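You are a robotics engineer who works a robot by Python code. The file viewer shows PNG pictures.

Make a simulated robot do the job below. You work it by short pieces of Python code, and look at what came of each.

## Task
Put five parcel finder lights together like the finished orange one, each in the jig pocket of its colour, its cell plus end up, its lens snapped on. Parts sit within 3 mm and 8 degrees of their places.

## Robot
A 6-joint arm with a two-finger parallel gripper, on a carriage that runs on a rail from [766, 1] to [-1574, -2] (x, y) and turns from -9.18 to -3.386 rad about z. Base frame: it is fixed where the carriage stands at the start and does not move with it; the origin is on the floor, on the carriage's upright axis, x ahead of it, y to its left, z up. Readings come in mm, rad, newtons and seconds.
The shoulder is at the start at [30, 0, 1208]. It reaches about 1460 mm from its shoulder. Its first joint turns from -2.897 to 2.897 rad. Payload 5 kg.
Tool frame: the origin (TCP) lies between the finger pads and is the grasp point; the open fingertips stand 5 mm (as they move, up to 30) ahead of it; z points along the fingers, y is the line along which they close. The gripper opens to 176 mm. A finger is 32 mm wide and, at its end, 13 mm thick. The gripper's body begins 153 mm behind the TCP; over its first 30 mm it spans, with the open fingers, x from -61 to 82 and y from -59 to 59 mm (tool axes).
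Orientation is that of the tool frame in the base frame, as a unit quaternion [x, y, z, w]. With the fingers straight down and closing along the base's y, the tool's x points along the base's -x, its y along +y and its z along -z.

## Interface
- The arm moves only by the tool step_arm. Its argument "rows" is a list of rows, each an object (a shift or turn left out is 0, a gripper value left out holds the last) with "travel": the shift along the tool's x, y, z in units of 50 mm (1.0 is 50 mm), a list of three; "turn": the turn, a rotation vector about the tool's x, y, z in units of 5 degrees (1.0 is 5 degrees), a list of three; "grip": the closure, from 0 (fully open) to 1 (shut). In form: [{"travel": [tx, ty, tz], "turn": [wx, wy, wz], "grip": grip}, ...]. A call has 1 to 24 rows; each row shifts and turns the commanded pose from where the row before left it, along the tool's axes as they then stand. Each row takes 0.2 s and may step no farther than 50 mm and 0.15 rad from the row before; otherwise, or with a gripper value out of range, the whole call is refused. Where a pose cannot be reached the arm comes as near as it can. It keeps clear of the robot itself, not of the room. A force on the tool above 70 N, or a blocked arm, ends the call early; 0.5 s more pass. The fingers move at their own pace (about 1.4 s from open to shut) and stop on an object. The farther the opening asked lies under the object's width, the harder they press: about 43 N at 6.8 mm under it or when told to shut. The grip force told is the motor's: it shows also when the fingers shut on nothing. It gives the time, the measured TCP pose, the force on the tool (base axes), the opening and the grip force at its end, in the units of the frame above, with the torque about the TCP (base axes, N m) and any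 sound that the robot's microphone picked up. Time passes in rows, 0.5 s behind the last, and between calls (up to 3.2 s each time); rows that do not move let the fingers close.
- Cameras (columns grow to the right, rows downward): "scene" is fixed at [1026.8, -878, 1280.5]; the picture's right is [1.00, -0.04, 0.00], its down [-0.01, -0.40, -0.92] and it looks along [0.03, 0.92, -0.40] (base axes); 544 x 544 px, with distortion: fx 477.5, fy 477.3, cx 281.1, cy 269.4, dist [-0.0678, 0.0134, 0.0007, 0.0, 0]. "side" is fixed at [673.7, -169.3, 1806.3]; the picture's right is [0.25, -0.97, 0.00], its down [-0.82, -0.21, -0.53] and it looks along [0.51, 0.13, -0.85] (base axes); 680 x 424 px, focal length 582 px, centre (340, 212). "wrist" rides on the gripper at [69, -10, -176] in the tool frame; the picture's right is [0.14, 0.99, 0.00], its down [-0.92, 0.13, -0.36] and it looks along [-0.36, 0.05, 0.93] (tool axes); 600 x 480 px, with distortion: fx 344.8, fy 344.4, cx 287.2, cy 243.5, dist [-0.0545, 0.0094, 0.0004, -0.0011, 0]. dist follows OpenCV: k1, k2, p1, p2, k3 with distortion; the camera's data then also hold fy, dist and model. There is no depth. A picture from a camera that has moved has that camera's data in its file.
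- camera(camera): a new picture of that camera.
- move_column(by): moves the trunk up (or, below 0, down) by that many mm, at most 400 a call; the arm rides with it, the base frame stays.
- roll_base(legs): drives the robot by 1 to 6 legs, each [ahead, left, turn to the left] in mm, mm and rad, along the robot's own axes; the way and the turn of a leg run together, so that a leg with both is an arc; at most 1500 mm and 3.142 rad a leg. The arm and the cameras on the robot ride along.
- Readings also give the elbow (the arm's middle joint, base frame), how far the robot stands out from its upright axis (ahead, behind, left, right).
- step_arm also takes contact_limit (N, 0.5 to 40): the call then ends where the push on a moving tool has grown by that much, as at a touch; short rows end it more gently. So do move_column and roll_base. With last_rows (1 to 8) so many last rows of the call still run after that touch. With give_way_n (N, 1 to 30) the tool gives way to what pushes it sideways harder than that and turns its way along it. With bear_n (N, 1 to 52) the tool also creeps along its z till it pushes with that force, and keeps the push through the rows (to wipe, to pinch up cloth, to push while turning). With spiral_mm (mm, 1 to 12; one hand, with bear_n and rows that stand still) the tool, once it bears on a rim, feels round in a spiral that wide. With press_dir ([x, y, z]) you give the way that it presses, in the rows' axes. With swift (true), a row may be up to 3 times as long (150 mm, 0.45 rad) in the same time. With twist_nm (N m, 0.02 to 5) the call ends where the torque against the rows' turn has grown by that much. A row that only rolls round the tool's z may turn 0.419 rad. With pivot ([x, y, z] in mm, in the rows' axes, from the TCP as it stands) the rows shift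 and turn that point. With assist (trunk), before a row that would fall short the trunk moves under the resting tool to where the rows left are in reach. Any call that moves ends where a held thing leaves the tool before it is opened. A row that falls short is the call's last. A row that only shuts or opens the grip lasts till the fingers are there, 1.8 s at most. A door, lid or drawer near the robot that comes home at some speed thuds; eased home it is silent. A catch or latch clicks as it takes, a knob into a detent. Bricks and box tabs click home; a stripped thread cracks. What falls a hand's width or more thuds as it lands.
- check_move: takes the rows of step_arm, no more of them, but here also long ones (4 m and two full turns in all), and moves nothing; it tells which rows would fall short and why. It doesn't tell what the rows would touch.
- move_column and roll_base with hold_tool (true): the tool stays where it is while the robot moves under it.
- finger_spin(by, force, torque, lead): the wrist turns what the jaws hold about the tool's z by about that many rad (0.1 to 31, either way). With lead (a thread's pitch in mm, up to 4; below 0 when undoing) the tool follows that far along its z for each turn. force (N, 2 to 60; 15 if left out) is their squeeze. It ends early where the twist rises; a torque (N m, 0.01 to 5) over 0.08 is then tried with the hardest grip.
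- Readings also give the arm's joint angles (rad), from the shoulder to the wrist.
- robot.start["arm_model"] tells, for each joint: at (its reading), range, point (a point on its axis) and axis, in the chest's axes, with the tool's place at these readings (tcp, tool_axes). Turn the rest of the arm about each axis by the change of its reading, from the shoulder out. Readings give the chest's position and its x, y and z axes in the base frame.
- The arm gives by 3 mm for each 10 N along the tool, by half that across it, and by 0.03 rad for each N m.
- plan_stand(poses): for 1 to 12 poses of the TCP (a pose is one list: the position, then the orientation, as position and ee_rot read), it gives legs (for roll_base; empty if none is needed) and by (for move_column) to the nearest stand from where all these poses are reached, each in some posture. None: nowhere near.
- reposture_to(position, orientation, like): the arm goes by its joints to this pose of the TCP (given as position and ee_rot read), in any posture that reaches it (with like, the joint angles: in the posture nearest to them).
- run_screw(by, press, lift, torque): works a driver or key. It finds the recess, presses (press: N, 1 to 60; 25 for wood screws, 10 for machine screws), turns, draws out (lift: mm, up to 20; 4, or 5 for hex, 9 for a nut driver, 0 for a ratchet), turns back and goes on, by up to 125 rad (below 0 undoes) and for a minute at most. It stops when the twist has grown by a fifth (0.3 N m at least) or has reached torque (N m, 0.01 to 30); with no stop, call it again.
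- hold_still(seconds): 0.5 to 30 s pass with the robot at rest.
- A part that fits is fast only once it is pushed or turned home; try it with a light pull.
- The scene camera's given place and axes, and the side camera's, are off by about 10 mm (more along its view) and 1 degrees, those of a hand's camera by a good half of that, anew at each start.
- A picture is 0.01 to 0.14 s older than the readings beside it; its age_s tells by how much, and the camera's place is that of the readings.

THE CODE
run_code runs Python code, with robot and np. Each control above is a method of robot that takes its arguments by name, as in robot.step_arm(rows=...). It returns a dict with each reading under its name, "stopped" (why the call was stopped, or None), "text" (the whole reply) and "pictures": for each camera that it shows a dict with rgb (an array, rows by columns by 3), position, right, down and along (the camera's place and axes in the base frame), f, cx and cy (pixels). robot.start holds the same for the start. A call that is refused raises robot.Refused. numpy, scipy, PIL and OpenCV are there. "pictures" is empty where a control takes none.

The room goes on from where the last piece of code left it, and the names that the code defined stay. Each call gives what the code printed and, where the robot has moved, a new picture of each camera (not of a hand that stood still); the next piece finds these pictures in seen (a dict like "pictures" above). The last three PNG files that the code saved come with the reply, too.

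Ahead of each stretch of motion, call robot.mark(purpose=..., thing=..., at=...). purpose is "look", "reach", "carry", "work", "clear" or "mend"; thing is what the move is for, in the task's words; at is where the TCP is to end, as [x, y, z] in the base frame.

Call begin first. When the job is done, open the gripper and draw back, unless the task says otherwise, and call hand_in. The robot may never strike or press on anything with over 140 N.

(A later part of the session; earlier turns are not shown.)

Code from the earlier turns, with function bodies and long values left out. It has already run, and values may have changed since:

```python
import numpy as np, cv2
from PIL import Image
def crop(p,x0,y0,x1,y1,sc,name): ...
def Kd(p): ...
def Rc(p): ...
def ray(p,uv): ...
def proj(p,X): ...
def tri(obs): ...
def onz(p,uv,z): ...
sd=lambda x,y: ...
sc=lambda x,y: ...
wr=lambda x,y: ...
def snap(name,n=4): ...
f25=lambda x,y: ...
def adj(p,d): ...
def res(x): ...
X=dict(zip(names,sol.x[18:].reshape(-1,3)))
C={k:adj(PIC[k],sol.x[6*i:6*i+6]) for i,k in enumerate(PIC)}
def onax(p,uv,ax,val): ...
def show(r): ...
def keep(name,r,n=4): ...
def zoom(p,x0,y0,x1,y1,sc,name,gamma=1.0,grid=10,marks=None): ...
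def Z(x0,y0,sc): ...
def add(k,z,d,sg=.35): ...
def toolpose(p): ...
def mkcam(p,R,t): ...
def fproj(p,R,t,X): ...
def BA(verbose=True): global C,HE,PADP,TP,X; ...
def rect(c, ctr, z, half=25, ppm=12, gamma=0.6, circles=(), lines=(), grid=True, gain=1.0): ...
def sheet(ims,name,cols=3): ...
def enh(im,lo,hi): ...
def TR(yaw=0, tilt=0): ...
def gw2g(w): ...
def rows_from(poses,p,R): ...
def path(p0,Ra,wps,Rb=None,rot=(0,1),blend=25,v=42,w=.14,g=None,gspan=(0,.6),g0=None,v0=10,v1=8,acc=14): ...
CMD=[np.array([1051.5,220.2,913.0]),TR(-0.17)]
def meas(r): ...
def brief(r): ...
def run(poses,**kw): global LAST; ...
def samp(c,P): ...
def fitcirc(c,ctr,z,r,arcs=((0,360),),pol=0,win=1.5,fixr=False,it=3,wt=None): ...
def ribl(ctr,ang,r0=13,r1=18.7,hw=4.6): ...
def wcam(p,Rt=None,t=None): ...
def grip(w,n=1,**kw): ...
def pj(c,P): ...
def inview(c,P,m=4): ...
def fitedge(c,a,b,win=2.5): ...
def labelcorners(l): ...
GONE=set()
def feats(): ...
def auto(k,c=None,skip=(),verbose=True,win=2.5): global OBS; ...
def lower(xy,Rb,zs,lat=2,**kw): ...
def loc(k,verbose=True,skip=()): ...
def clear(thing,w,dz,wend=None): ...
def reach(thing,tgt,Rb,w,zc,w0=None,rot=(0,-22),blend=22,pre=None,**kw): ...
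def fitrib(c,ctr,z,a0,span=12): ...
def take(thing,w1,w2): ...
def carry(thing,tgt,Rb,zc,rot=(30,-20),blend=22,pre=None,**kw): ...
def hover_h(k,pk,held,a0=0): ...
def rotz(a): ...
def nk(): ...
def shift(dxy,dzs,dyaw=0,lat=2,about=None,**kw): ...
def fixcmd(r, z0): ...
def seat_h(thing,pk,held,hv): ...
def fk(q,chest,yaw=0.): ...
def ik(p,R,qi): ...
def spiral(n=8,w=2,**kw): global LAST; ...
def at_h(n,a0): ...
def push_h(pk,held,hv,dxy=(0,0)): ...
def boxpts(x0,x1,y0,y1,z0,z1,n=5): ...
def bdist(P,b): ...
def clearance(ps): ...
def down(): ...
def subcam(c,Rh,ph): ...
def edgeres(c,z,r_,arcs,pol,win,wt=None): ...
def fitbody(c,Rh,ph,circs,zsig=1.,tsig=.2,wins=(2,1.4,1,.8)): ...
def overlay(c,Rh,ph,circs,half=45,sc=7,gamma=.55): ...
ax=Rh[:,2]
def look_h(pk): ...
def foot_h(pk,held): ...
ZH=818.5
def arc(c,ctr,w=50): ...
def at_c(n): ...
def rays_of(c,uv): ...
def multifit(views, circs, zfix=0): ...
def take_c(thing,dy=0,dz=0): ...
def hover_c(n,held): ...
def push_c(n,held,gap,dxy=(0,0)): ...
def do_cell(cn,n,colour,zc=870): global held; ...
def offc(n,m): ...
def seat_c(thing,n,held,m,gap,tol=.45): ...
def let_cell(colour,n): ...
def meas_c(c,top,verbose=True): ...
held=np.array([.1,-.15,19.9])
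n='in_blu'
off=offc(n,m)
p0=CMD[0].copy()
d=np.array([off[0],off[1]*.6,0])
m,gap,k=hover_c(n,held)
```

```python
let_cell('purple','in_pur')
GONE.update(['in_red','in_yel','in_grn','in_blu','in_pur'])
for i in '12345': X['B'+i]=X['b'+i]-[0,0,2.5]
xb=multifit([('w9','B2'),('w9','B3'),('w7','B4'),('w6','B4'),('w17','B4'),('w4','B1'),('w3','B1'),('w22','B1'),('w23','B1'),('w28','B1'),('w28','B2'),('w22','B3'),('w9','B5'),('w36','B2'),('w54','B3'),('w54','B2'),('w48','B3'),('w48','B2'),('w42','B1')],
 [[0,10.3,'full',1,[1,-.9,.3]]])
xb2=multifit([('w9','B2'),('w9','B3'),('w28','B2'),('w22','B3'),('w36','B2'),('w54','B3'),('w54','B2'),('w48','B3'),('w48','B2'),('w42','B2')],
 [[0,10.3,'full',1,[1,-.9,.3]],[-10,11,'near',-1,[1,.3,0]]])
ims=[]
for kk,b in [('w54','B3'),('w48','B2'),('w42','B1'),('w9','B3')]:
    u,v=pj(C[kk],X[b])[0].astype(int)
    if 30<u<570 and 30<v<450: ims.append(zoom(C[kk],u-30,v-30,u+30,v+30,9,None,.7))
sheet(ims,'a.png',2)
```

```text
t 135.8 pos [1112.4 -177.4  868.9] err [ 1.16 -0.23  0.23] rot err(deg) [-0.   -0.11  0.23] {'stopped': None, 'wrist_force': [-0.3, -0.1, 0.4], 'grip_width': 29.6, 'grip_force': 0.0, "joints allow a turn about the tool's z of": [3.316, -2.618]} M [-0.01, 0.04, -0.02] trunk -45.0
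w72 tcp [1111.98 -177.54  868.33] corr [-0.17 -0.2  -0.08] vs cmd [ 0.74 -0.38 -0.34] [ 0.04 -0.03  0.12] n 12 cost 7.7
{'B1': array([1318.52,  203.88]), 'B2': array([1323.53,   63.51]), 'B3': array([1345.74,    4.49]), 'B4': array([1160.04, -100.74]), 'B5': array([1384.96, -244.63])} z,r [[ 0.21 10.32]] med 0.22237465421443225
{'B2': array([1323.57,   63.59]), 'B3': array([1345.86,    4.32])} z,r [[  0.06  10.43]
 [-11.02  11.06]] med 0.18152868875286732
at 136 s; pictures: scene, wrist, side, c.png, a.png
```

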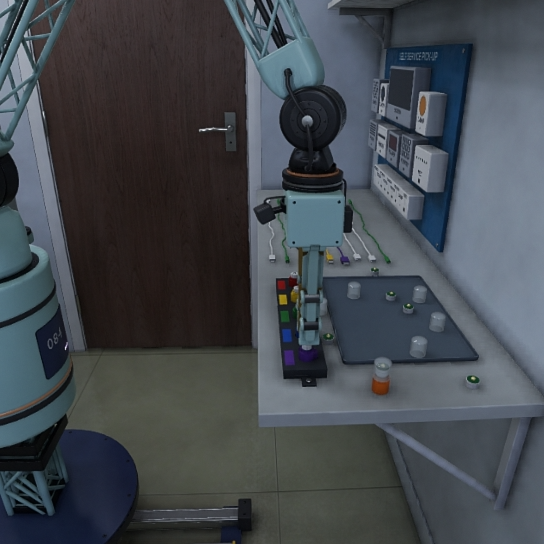

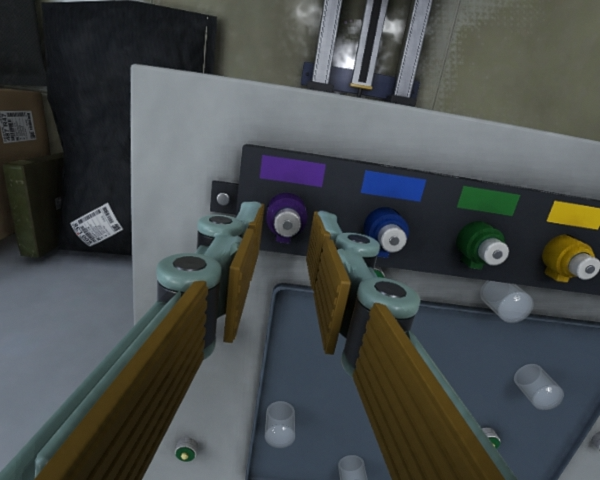

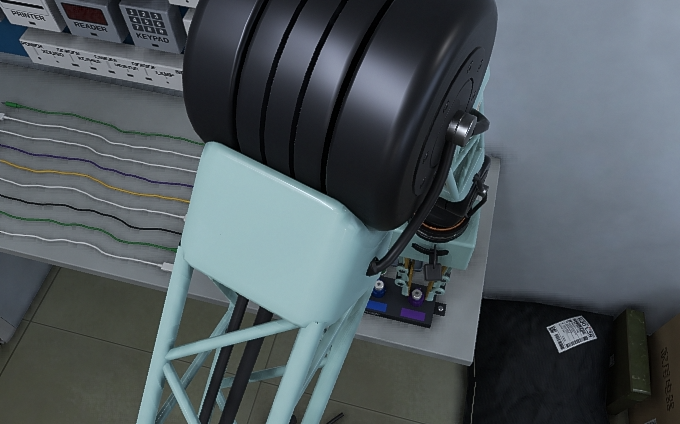

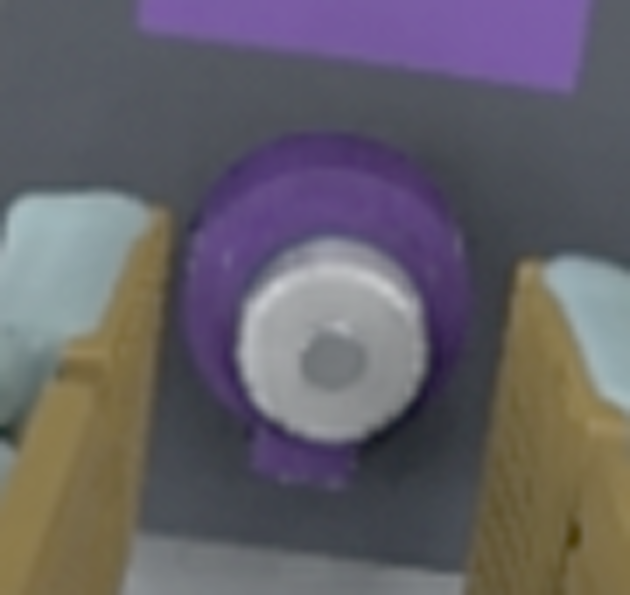

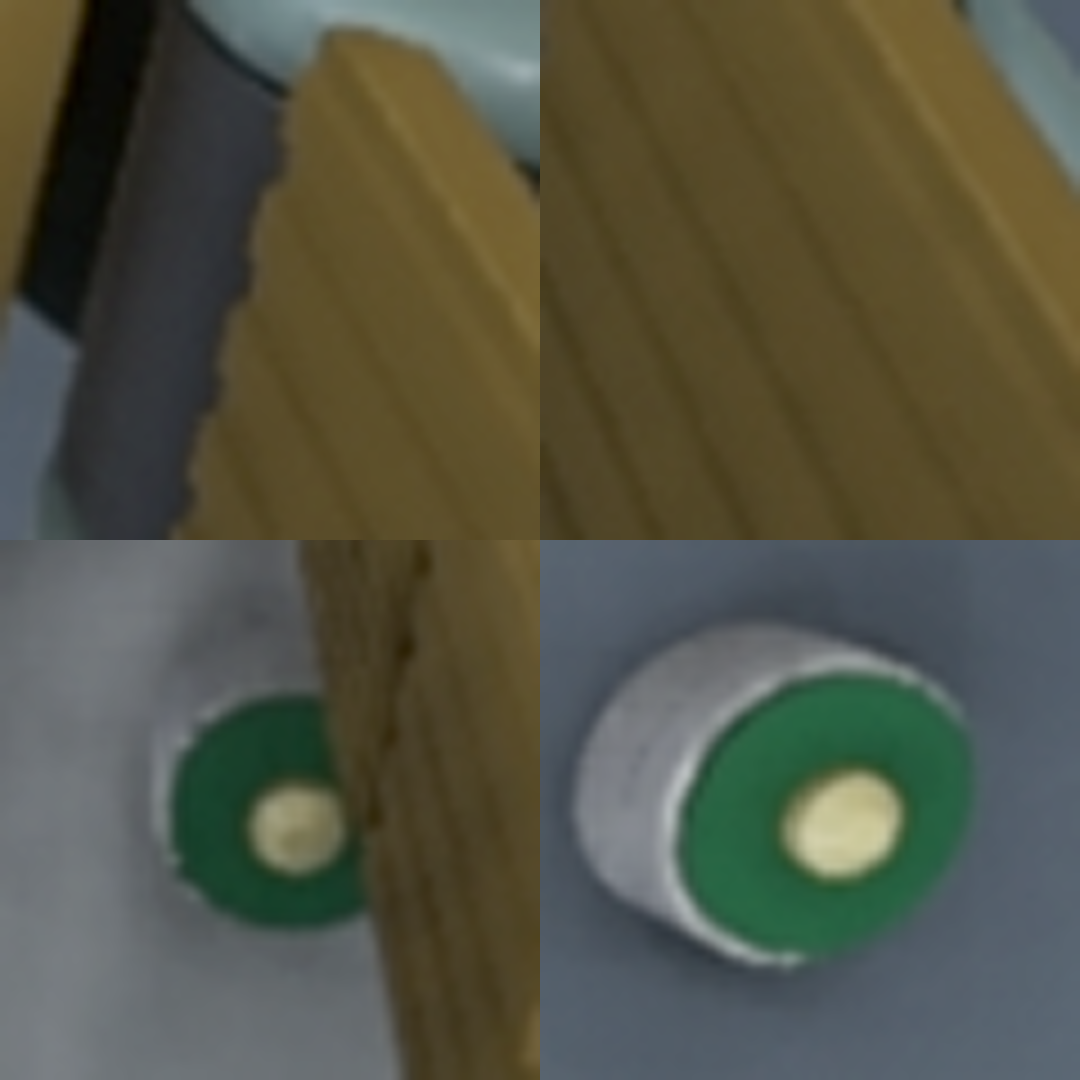

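```python
GW=[1,-1.1,.25]
V=[('w9','B2'),('w9','B3'),('w7','B4'),('w6','B4'),('w17','B4'),('w4','B1'),('w3','B1'),('w22','B1'),('w23','B1'),('w28','B1'),('w28','B2'),('w22','B3'),('w23','B3'),('w9','B5'),('w36','B2'),('w72','B5'),('w17','B5')]
xb=multifit(V[:-1],[[.7,10.1,'far',1,GW],[-.7,10.1,'near',1,GW]])
for i in range(5): X['B%d'%(i+1)][:2]=xb[2*i:2*i+2]
xb2=multifit([('w9','B2'),('w9','B3'),('w28','B2'),('w22','B3'),('w36','B2'),('w23','B3')],[[.7,10.1,'far',1,GW],[-.7,10.1,'near',1,GW],[-10,10.8,'near',-1,[1,.3,0]]])
print({n:X[n] for n in X if n[0]=='B'})
# finished light
for kk in('w7','w6','w9','w17','w56','w64'): print(kk,pj(C[kk],[1225,-247,828]))
ims=[]
for kk in('w7','w9','w17','w64'):
    u,v=pj(C[kk],[1225,-247,820])[0].astype(int);u=min(max(u,55),545);v=min(v,425);ims.append(zoom(C[kk],u-55,v-55,u+55,v+55,7,None,.8));print(kk,u-55,v-55)
sheet(ims,'a.png',2)
```

```text
{'B1': array([1318.53,  203.7 ]), 'B2': array([1323.56,   63.48]), 'B3': array([1345.69,    4.34]), 'B4': array([1159.91, -100.66]), 'B5': array([1383.85, -244.34])} z,r [[ 0.96 10.02]
 [-0.32  9.92]] med 0.13447764758521075
{'B2': array([1323.79,   63.39]), 'B3': array([1345.82,    4.3 ])} z,r [[  0.52  10.17]
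 [ -0.75   9.83]
 [-11.53  10.74]] med 0.1268581736295218
{'B3': array([1345.69,    4.34,  794.89]), 'B1': array([1318.53,  203.7 ,  790.47]), 'B2': array([1323.56,   63.48,  794.75]), 'B4': array([1159.91, -100.66,  790.48]), 'B5': array([1383.85, -244.34,  790.42])}
w7 [[ 59.38 378.47]]
w6 [[ 71.23 353.76]]
w9 [[170.38 444.89]]
w17 [[462.07 225.66]]
w56 [[ 83.37 341.46]]
w64 [[ 61.88 361.73]]
w7 11 315
w9 118 370
w17 399 165
w64 13 299
at 136 s; pictures: a.png
```

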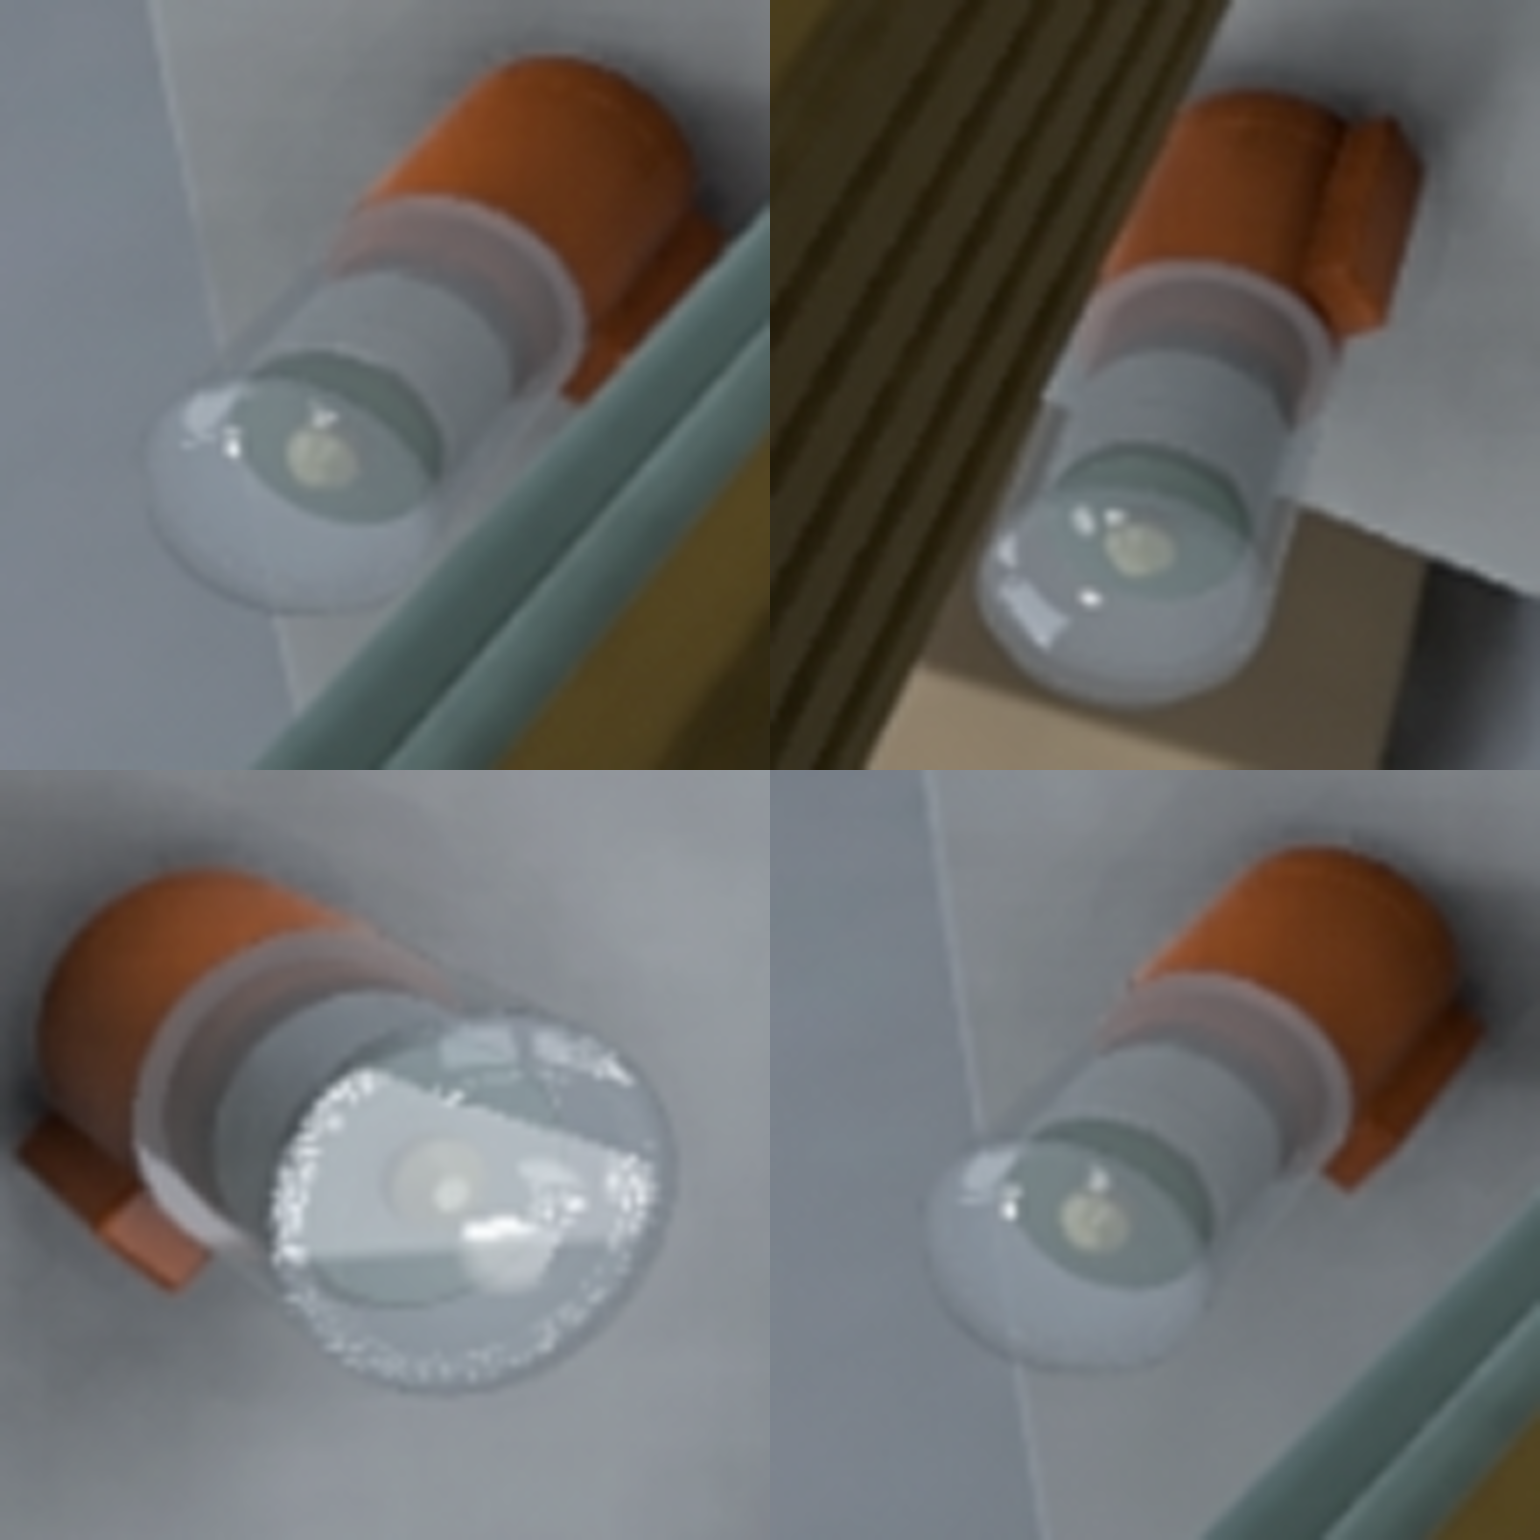

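```python
led,e=tri([(C['w7'],Z(11,315,7)(322,459)),(C['w9'],Z(118,370,7)(1139-770,549)),(C['w17'],Z(399,165,7)(437,1187-770)),(C['w64'],Z(13,299,7)(1094-770,1223-770))]);print('orange LED',led,e)
X['OR']=np.r_[led[:2],780.6]
xo=multifit([(k_,'OR') for k_ in('w7','w9','w17','w64','w6','w56')],[[0,13.7,'near',1,[-1,.5,.5]],[24,13.7,'near',1,[0,-1,-1]]])
ZC=ZH+8.2
def cell_at(k,n):
    c=C[k];P=np.r_[X[n][:2],ZC]
    f=fitcirc(c,P,ZC+.07,8.4,arcs=[(a+180,b+180) for a,b in arc(c,P,100)],pol=-1,win=1.8,fixr=True);b=fitcirc(c,f[0],ZC+1.05,3.3,pol=0,win=.9)
    return f,b
CT={}
for n,ks in [('in_red',['w41','w46','w47','w52']),('in_yel',['w47','w52','w53','w64']),('in_grn',['w53','w64','w65','w72']),('in_blu',['w65','w71','w72']),('in_pur',['w72'])]:
    R_=[cell_at(k_,n) for k_ in ks];print(n,[(f[0]-X[n][:2],b[0]-X[n][:2]) for f,b in R_]);CT[n]=np.r_[np.median([f[0] for f,b in R_]+[R_[0][1][0]],0),ZC]
print(CT)
```

```text
orange LED [1225.92 -248.46  828.98] [np.float64(0.11835104861816263), np.float64(0.09227679049135905), np.float64(0.3497109204680788), np.float64(0.20137930989807729)]
{'OR': array([1225.87, -248.59])} z,r [[ 0.14 13.67]
 [24.98 13.77]] med 0.10905378652695497
in_red [(array([-0.35, -0.29]), array([ 0.22, -0.23])), (array([-0.36, -0.21]), array([-0.45, -0.17])), (array([-0.46, -0.14]), array([-0.32, -0.2 ])), (array([-0.43, -0.16]), array([-0.46,  0.08]))]
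in_yel [(array([ 0.26, -0.18]), array([ 0.95, -0.08])), (array([ 0.42, -0.07]), array([ 0.77, -0.07])), (array([ 0.45, -0.12]), array([0.82, 0.1 ])), (array([ 0.43, -0.14]), array([ 0.47, -0.01]))]
in_grn [(array([0.71, 1.12]), array([0.96, 1.25])), (array([0.43, 1.22]), array([0.64, 1.33])), (array([0.5 , 1.15]), array([0.81, 1.46])), (array([0.49, 1.09]), array([0.51, 1.1 ]))]
in_blu [(array([ 0.3 , -0.58]), array([ 0.94, -0.58])), (array([ 0.38, -0.69]), array([ 0.44, -0.74])), (array([ 0.37, -0.71]), array([ 0.69, -0.32]))]
in_pur [(array([-0.29,  0.94]), array([0.16, 1.08]))]
{'in_red': array([1110.65,  110.6 ,  826.7 ]), 'in_yel': array([1112.  ,   38.64,  826.7 ]), 'in_grn': array([1110.92,  -33.11,  826.7 ]), 'in_blu': array([1111.6 , -105.92,  826.7 ]), 'in_pur': array([1111.21, -176.89,  826.7 ])}
at 136 s; pictures: none, as the robot has not moved
```

```python
X['B5'][:2]=[1384.5,-244.4]
def meas_b(c,P,win=2.5):
    f=fitcirc(c,P,P[2]+.15,10.15,pol=1,wt=GW,win=win,fixr=True)
    far=fitcirc(c,f[0],P[2]+.8,10.05,arcs=[(a+180,b+180) for a,b in arc(c,P,65)],pol=1,wt=GW,win=.9,fixr=True)
    near=fitcirc(c,f[0],P[2]-.5,9.9,arcs=arc(c,P,65),pol=1,wt=GW,win=.9,fixr=True)
    led=fitcirc(c,f[0],P[2]+2.4,3.8,pol=-1,wt=[1,0,0],win=1.2)
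    return (far[0]+near[0])/2,far,near,led
def at_b(n):
    h=X[n];GONE.add(n);k=nk();keep(k,LAST);c=loc(k,False);Rt,t=TP[k];m=meas_b(c,h,3.2);held=Rt.T@(np.r_[m[0],h[2]]-t)
    print(k,'board',m[0],'far,near,led',[q[0]-m[0] for q in m[1:]],m[3][1],'in hand',held)
    sheet([rect(c,m[0],h[2],half=22,ppm=14,circles=[10.1]),rect(c,m[0],h[2]-10.2,half=22,ppm=14,circles=[10.9])],'a.png',2);return held
CMD[0]+=[.4,-.1,0]
tgt=X['B5']+[0,0,21.5]
ps=path(*CMD,[np.r_[CMD[0][:2]+[40,-8],882],np.r_[tgt[:2],882],tgt],TR(0));print(clearance(ps))
r=reach('LED board for the purple light',tgt,TR(0),36,882,pre=[np.r_[CMD[0][:2]+[40,-8],882]])
held=at_b('B5')
```

```text
({'wall': 34, 'panel': 395, 'boxes': 402, 'hub': 533, 'shelf': 50}, np.float64(0.5))
12 every row is in reach
t 138.7 pos [1384.8 -243.3  810.7] err [ 0.3   1.1  -1.22] rot err(deg) [-0.   -0.11  0.23] {'stopped': None, 'wrist_force': [0.0, 0.2, -0.4], 'grip_width': 35.7, 'grip_force': 0.0, "joints allow a turn about the tool's z of": [3.142, -2.618]} M [0.01, 0.05, 0.01] trunk -45.0
w73 tcp [1384.8  -244.13  811.14] corr [0. 0. 0.] vs cmd [ 0.3   0.27 -0.78] [ 0.11 -0.06  0.17] n 0 cost 0.0
w73 board [1384.91 -243.12] far,near,led [array([0.01, 0.1 ]), array([-0.01, -0.1 ]), array([ 0.07, -0.05])] 3.5574653402546708 in hand [-0.09  0.97 20.72]
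at 139 s; pictures: scene, wrist, side, a.png
```

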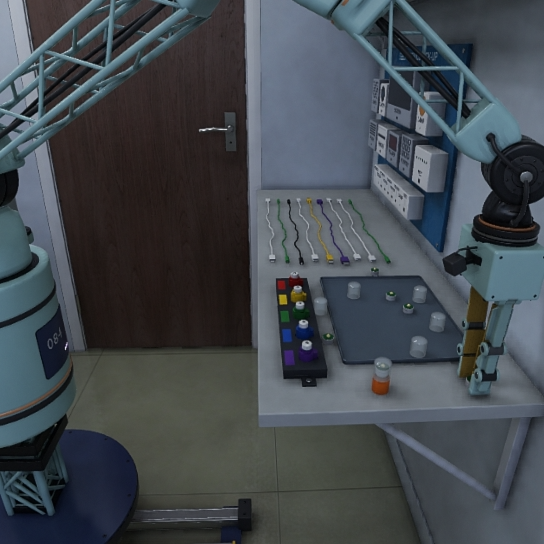

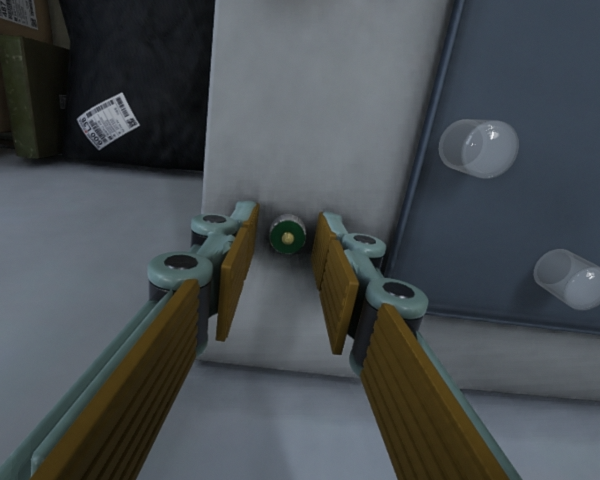

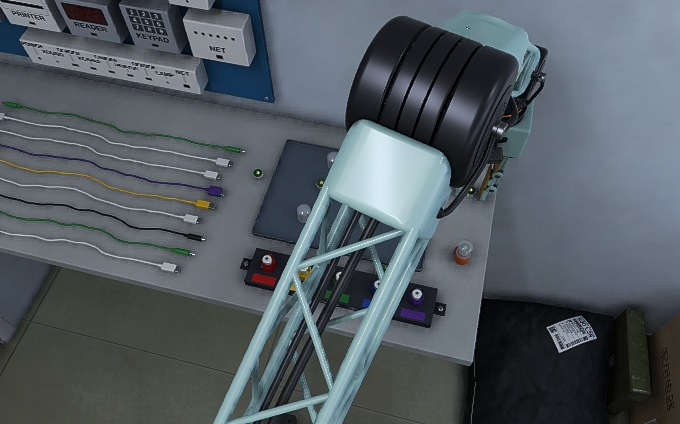

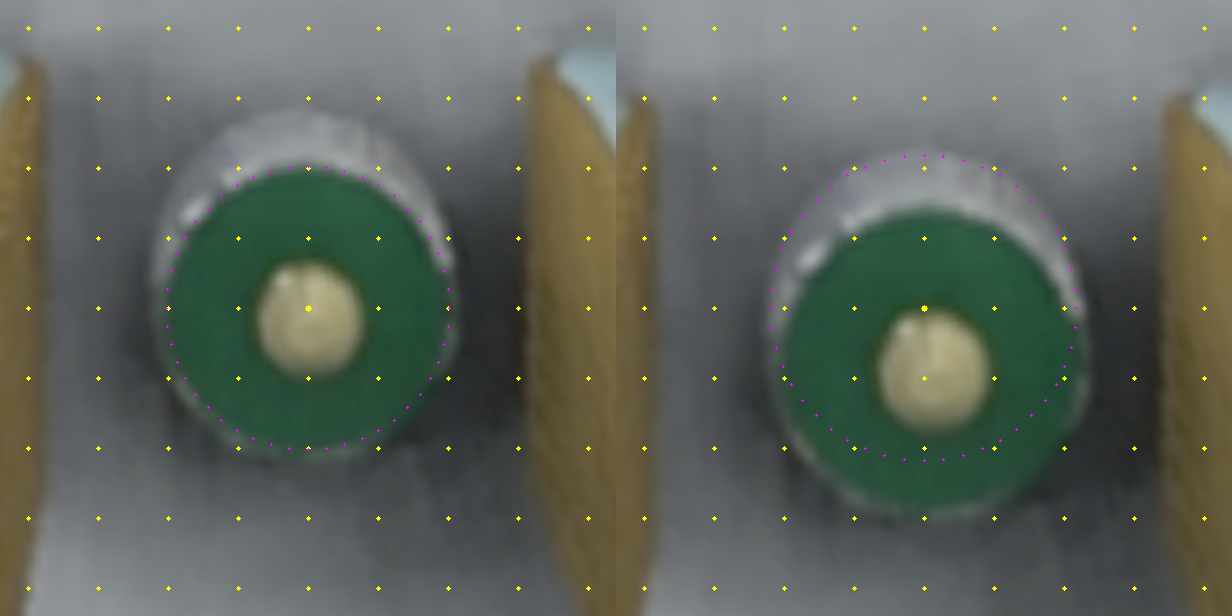

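```python
def take_b(thing,n,dy=0):
    p1=CMD[0]+CMD[1]@[0,dy,0];robot.mark(purpose='reach',thing=thing,at=p1.tolist())
    r=run(([(p1,CMD[1],gw2g(32))] if dy else [])+[(p1,CMD[1],gw2g(26)),(p1,CMD[1],gw2g(14))]);assert 20<r['grip_width']<24.5
    k=nk();keep(k,r);c=loc(k,False);Rt,t=TP[k];m=meas_b(c,X[n],3.2);held=Rt.T@(np.r_[m[0],X[n][2]]-t);print('held',held,[q[0]-m[0] for q in m[1:]]);return held
def hover_b(n,held):
    k=nk();keep(k,LAST);c=loc(k,False);Rt,t=TP[k];P=t+Rt@held;m=meas_b(c,P,1.6);gap=P[2]-10.2-ZC
    print('gap %.1f'%gap,'off',m[0]-CT[n][:2],[q[0]-m[0] for q in m[1:]],'in hand',Rt.T@(np.r_[m[0],P[2]]-t))
    sheet([rect(c,m[0],P[2],half=22,ppm=14,circles=[10.1]),rect(c,CT[n],ZC,half=22,ppm=14,circles=[8.4,11.1])],'a.png',2)
    return CT[n][:2]-m[0],gap,k
thing='LED board for the purple light';n='in_pur'
held=take_b(thing,'B5')
r=carry(thing,np.r_[CT[n][:2],ZC+10.2+3.6]-TR(0)@held,TR(0),884,blend=20)
off,gap,k=hover_b(n,held)
```

```text
t 139.8 pos [1384.8 -243.3  811. ] err [ 0.3   1.1  -0.92] rot err(deg) [-0.   -0.11  0.23] {'stopped': None, 'wrist_force': [0.6, 0.2, 1.1], 'mean force': [-0.31, 0.0, 0.13], 'grip_width': 22.0, 'grip_force': 41.7, "joints allow a turn about the tool's z of": [3.142, -2.618]} M [0.03, 0.0, 0.0] trunk -45.0
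w74 tcp [1384.77 -244.14  811.45] corr [0. 0. 0.] vs cmd [ 0.27  0.26 -0.48] [ 0.1  -0.07  0.17] n 0 cost 0.0
held [-0.07 -0.24 21.02] [array([0.11, 0.01]), array([-0.11, -0.01]), array([0.16, 0.02])]
12 every row is in reach
t 142.7 pos [1110.2 -174.9  860.7] err [-0.95  1.75 -0.82] rot err(deg) [-0.   -0.11  0.23] {'stopped': None, 'wrist_force': [0.2, 0.5, -0.8], 'grip_width': 22.0, 'grip_force': 40.9, "joints allow a turn about the tool's z of": [3.316, -2.618]} M [-0.03, -0.03, -0.02] trunk -45.0
w75 tcp [1109.84 -176.44  860.83] corr [ 0.48 -1.3  -0.33] vs cmd [-1.31  0.22 -0.69] [-0.02 -0.03  0.14] n 12 cost 7.7
gap 2.9 off [-1.34  0.1 ] [array([ 0.15, -0.01]), array([-0.15,  0.01]), array([0.08, 0.21])] in hand [-0.02 -0.35 21.02]
at 143 s; pictures: scene, wrist, side, a.png
```

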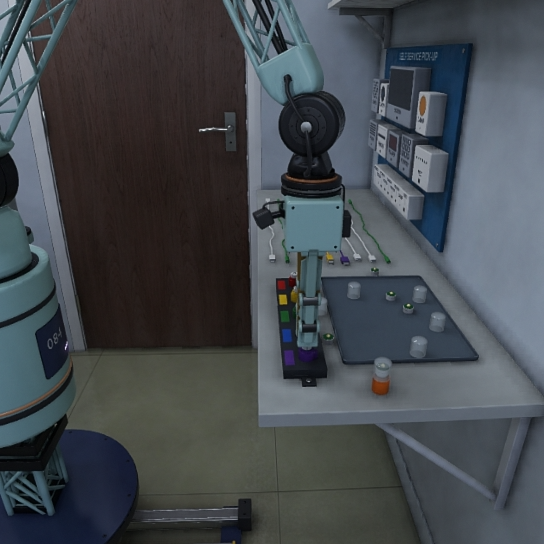

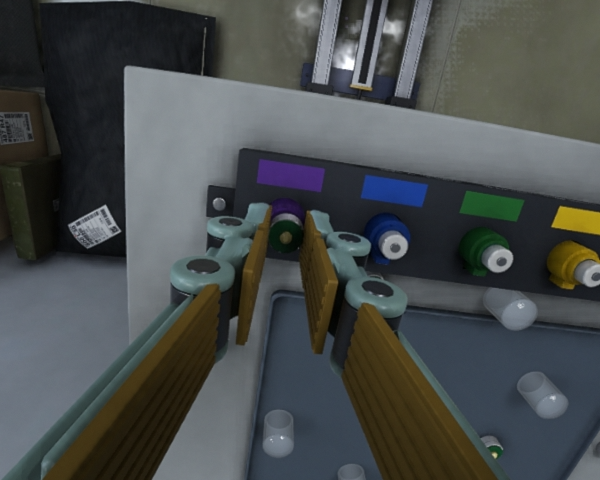

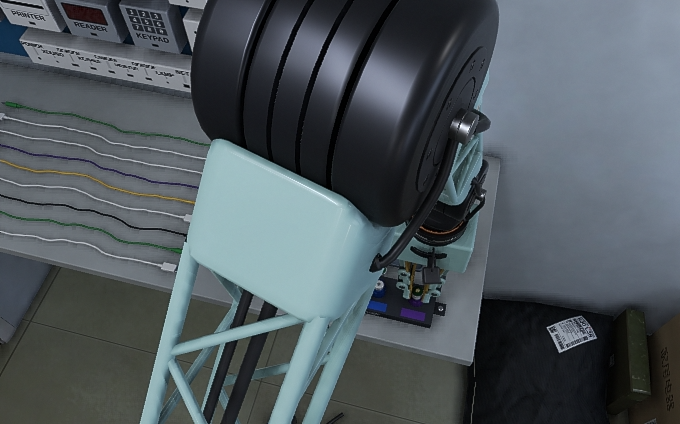

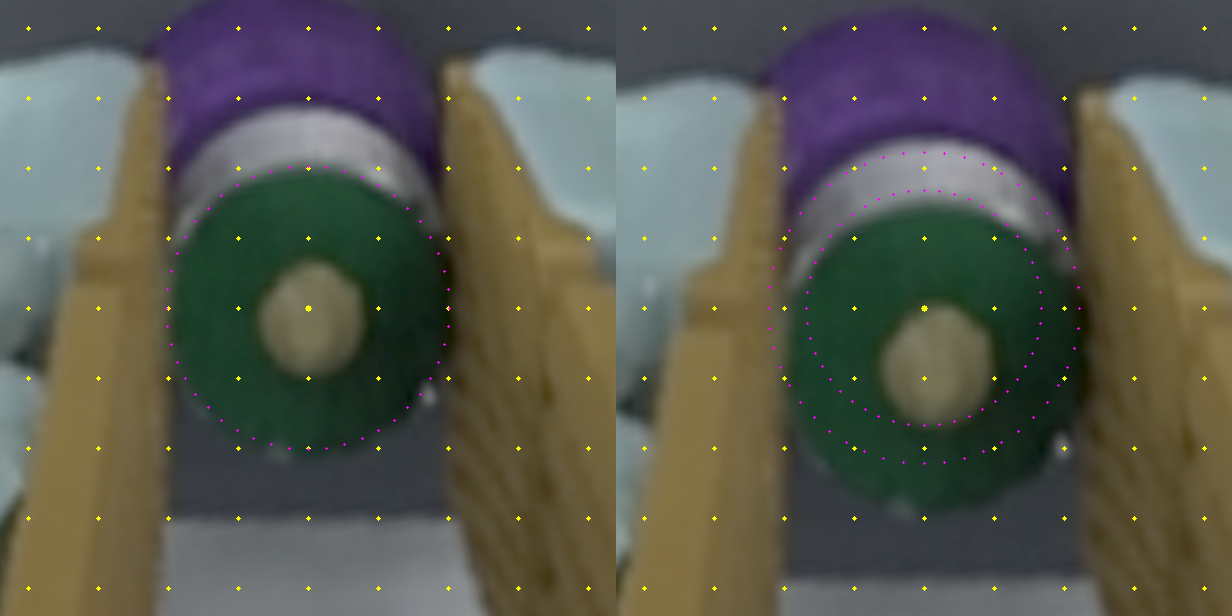

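```python
def push_b(n,held,gap,dxy=(0,0)):
    zs=[gap*.5,gap+.3,gap+1.3,gap+2.3,gap+3.3,gap+4.3,gap+5.3,gap+6.3]
    r=shift(dxy,zs,0,lat=1,contact_limit=3);off,gap,k=hover_b(n,held)
    if r['stopped']: CMD[0][2]=TP[k][1][2]
    return off,gap
def seat_b(thing,n,held,off,gap,tol=.45):
    robot.mark(purpose='carry',thing=thing,at=(CMD[0]+np.r_[off,-gap-2.4]).tolist())
    for it in range(3):
        if np.linalg.norm(off)<tol and gap<3.2: break
        if gap<2 and np.linalg.norm(off)<.7: return push_b(n,held,gap,np.where(np.abs(off)>.4,off*.4,0))
        d=max(gap-1.5,0)*.85;shift(np.where(np.abs(off)>.35,off*.6,0),[d*.45,d*.85,d] if d>.8 else [d*.6,d]);off,gap,k=hover_b(n,held)
    return push_b(n,held,gap)
off,gap=seat_b(thing,n,held,off,gap)
```

```text
t 143.4 pos [1112.2 -176.7  860. ] err [ 0.25 -0.05 -0.33] rot err(deg) [-0.   -0.    0.23] {'stopped': None, 'wrist_force': [-0.3, 0.7, 0.2], 'grip_width': 22.0, 'grip_force': 40.7, "joints allow a turn about the tool's z of": [3.316, -2.618]} M [0.03, 0.03, -0.01] trunk -45.0
w76 tcp [1111.66 -176.63  859.35] corr [-0.13  0.07 -0.28] vs cmd [-0.29  0.02 -0.98] [0.05 0.11 0.13] n 12 cost 4.3
gap 1.4 off [0.38 0.02] [array([0.08, 0.07]), array([-0.08, -0.07]), array([0.11, 0.11])] in hand [ 0.03 -0.25 21.02]
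t 145.6 pos [1111.5 -175.7  856.1] err [-0.45  0.95  3.5 ] rot err(deg) [-0.   -0.11  0.23] {'stopped': "stopped in row 8: the force on the tool changed by as much as was asked; the commanded pose now lies on the row's line, as far along as the tool got", 'wrist_force': [0.7, 0.4, 0.5], 'grip_width': 22.0, 'grip_force': 40.9, "joints allow a turn about the tool's z of": [3.316, -2.618], 'stopped in row 8': "the force on the tool changed by as much as was asked; the commanded pose now lies on the row's line, as far along as the tool got"} M [0.01, 0.02, 0.01] trunk -45.0
w77 tcp [1110.94 -177.19  854.87] corr [-0.09 -1.03 -0.53] vs cmd [-1.02 -0.54  2.28] [ 0.02 -0.04  0.14] n 12 cost 7.4
gap -3.0 off [-0.22 -0.55] [array([0.14, 0.04]), array([-0.14, -0.04]), array([0.05, 0.11])] in hand [-0.04 -0.26 21.02]
at 146 s; pictures: scene, wrist, side, a.png
```

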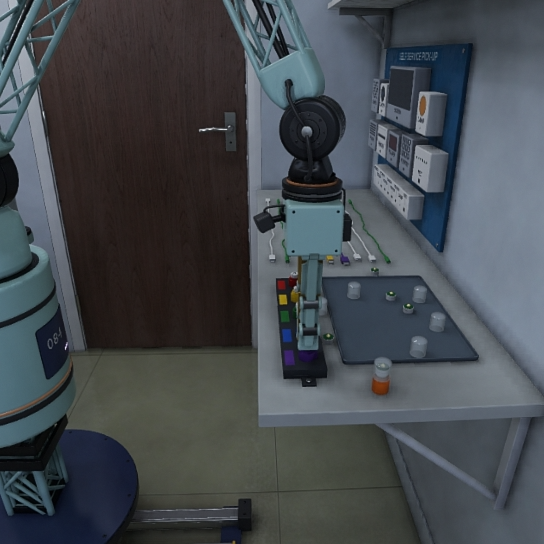

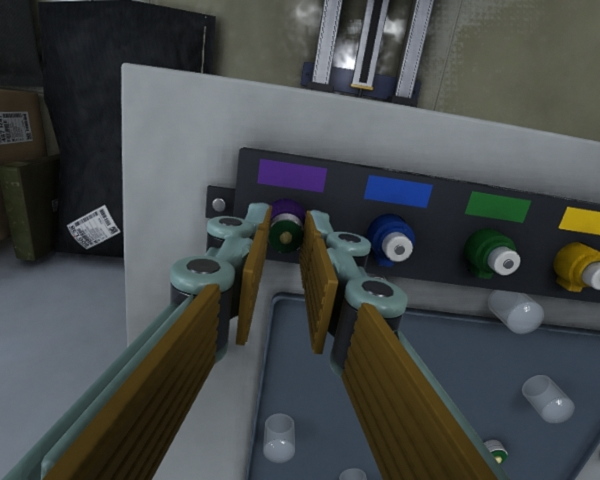

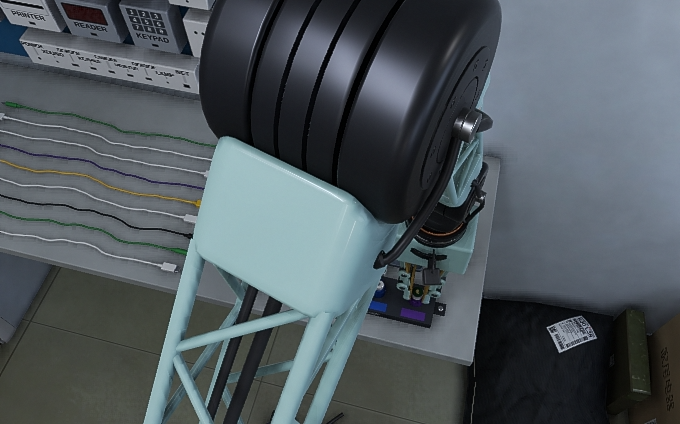

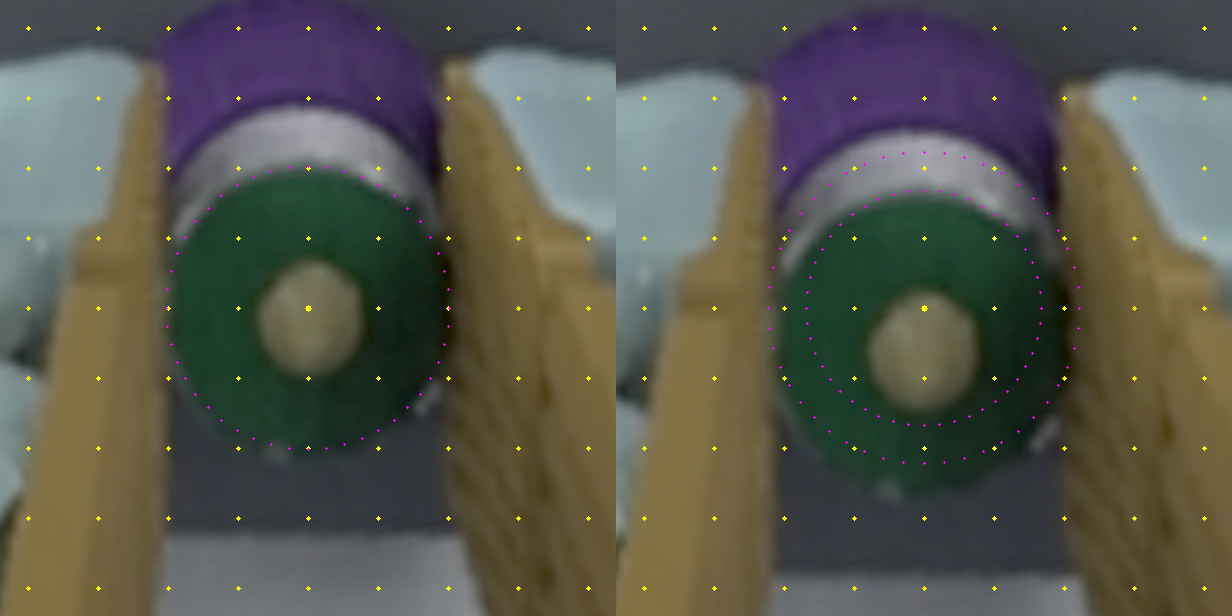

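```python
def let_board(colour,n):
    r=clear('LED board for the %s light'%colour,34,20)
    k=nk();keep(k,r);c=loc(k,False);P=np.r_[CT[n][:2],834.];m=meas_b(c,P,2);BT[n]=np.r_[m[0],834.];print('board',m[0]-CT[n][:2],[q[0]-m[0] for q in m[1:]])
    u,v=pj(c,P)[0].astype(int);zoom(c,u-45,v-50,u+45,v+35,7,'c.png',.55)
BT={}
let_board('purple','in_pur')
import matplotlib;matplotlib.use('Agg');import matplotlib.pyplot as plt
fig,ax=plt.subplots(3,1,figsize=(14,12))
xs=np.arange(1135,1195,.1)
for a_,z in zip(ax,(780.6,787,798.4)):
    for kk,y in[('w64',-112),('w17',-135),('w54',-130),('w48',-135),('w3',120),('w9',-30),('w72',-150)]:
        P=np.stack([np.c_[xs,np.full_like(xs,y+d),np.full_like(xs,z)] for d in(-2,0,2)])
        if inview(C[kk],P[1]): a_.plot(xs,samp(C[kk],P).mean((0,2)),label='%s camx %.0f'%(kk,C[kk]['position'][0]))
    a_.set_title('z=%s'%z);a_.set_xticks(np.arange(1136,1196,2));a_.grid();a_.legend()
plt.tight_layout();plt.savefig('a.png',dpi=90);plt.close()
```

```text
t 146.9 pos [1112.1 -176.7  875. ] err [ 0.15 -0.05  0.13] rot err(deg) [-0.   -0.11  0.23] {'stopped': None, 'wrist_force': [0.8, 1.0, 0.0], 'grip_width': 34.5, 'grip_force': 0.1, "joints allow a turn about the tool's z of": [3.316, -2.618]} M [-0.03, 0.01, 0.03] trunk -45.0
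w78 tcp [1112.37 -176.84  874.97] corr [ 0.63 -0.3   0.07] vs cmd [ 0.41 -0.19  0.09] [-0.01 -0.04  0.13] n 13 cost 6.3
board [-0.29 -0.58] [array([-0.01, -0.07]), array([0.01, 0.07]), array([0.06, 0.01])]
Traceback (most recent call last):
  File "code71", line 8, in <module>
    import matplotlib;matplotlib.use('Agg');import matplotlib.pyplot as plt
    ^^^^^^^^^^^^^^^^^
ModuleNotFoundError: No module named 'matplotlib'
at 147 s; pictures: scene, wrist, side, c.png
```

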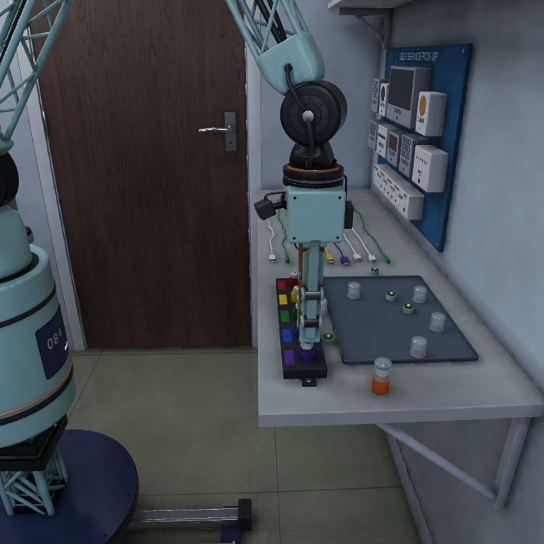

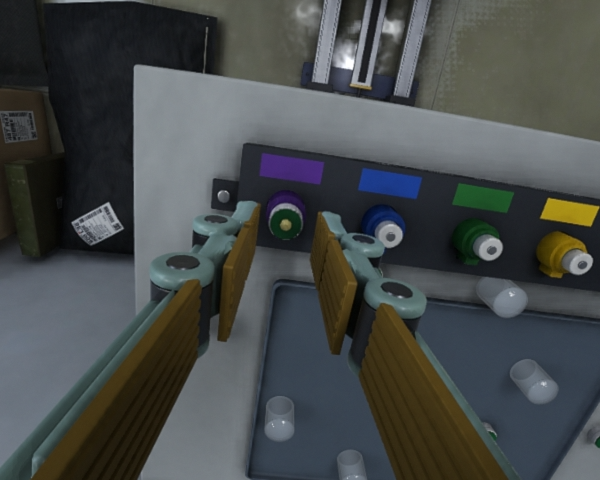

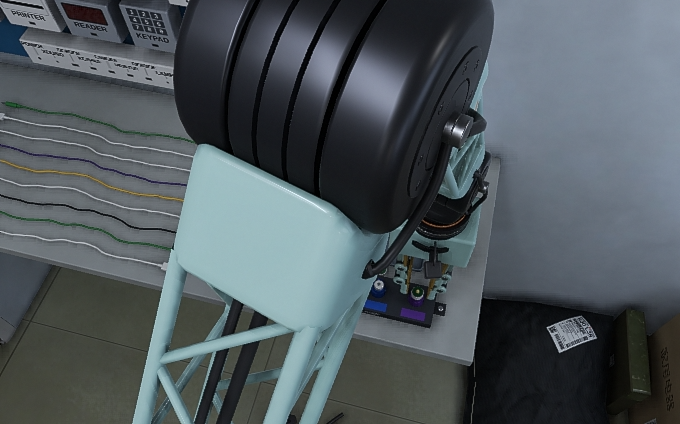

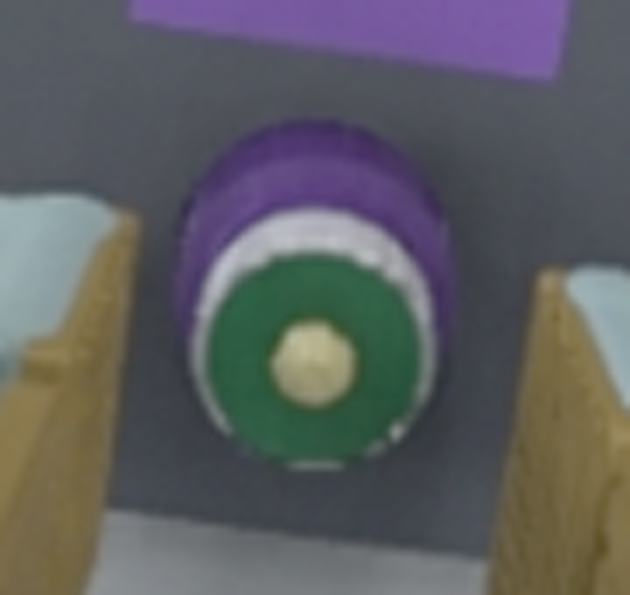

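```python
rows_=[]
VV=[('w64',-122),('w48',-135),('w3',120),('w9',-60),('w54',-130),('w17',-135)]
for z in(780.6,787,798.4):
    row=[]
    for kk,y in VV:
        im=rect(C[kk],[1162,y],z,half=25,ppm=12,gamma=.7)[:,180:420].copy();cv2.putText(im,'%s x%.0f z%.0f'%(kk,C[kk]['position'][0],z),(2,14),0,.5,(255,0,255),1);row.append(im)
    rows_.append(np.hstack(row))
Image.fromarray(np.vstack(rows_)).save('a.png')
```

```text
at 147 s; pictures: a.png
```

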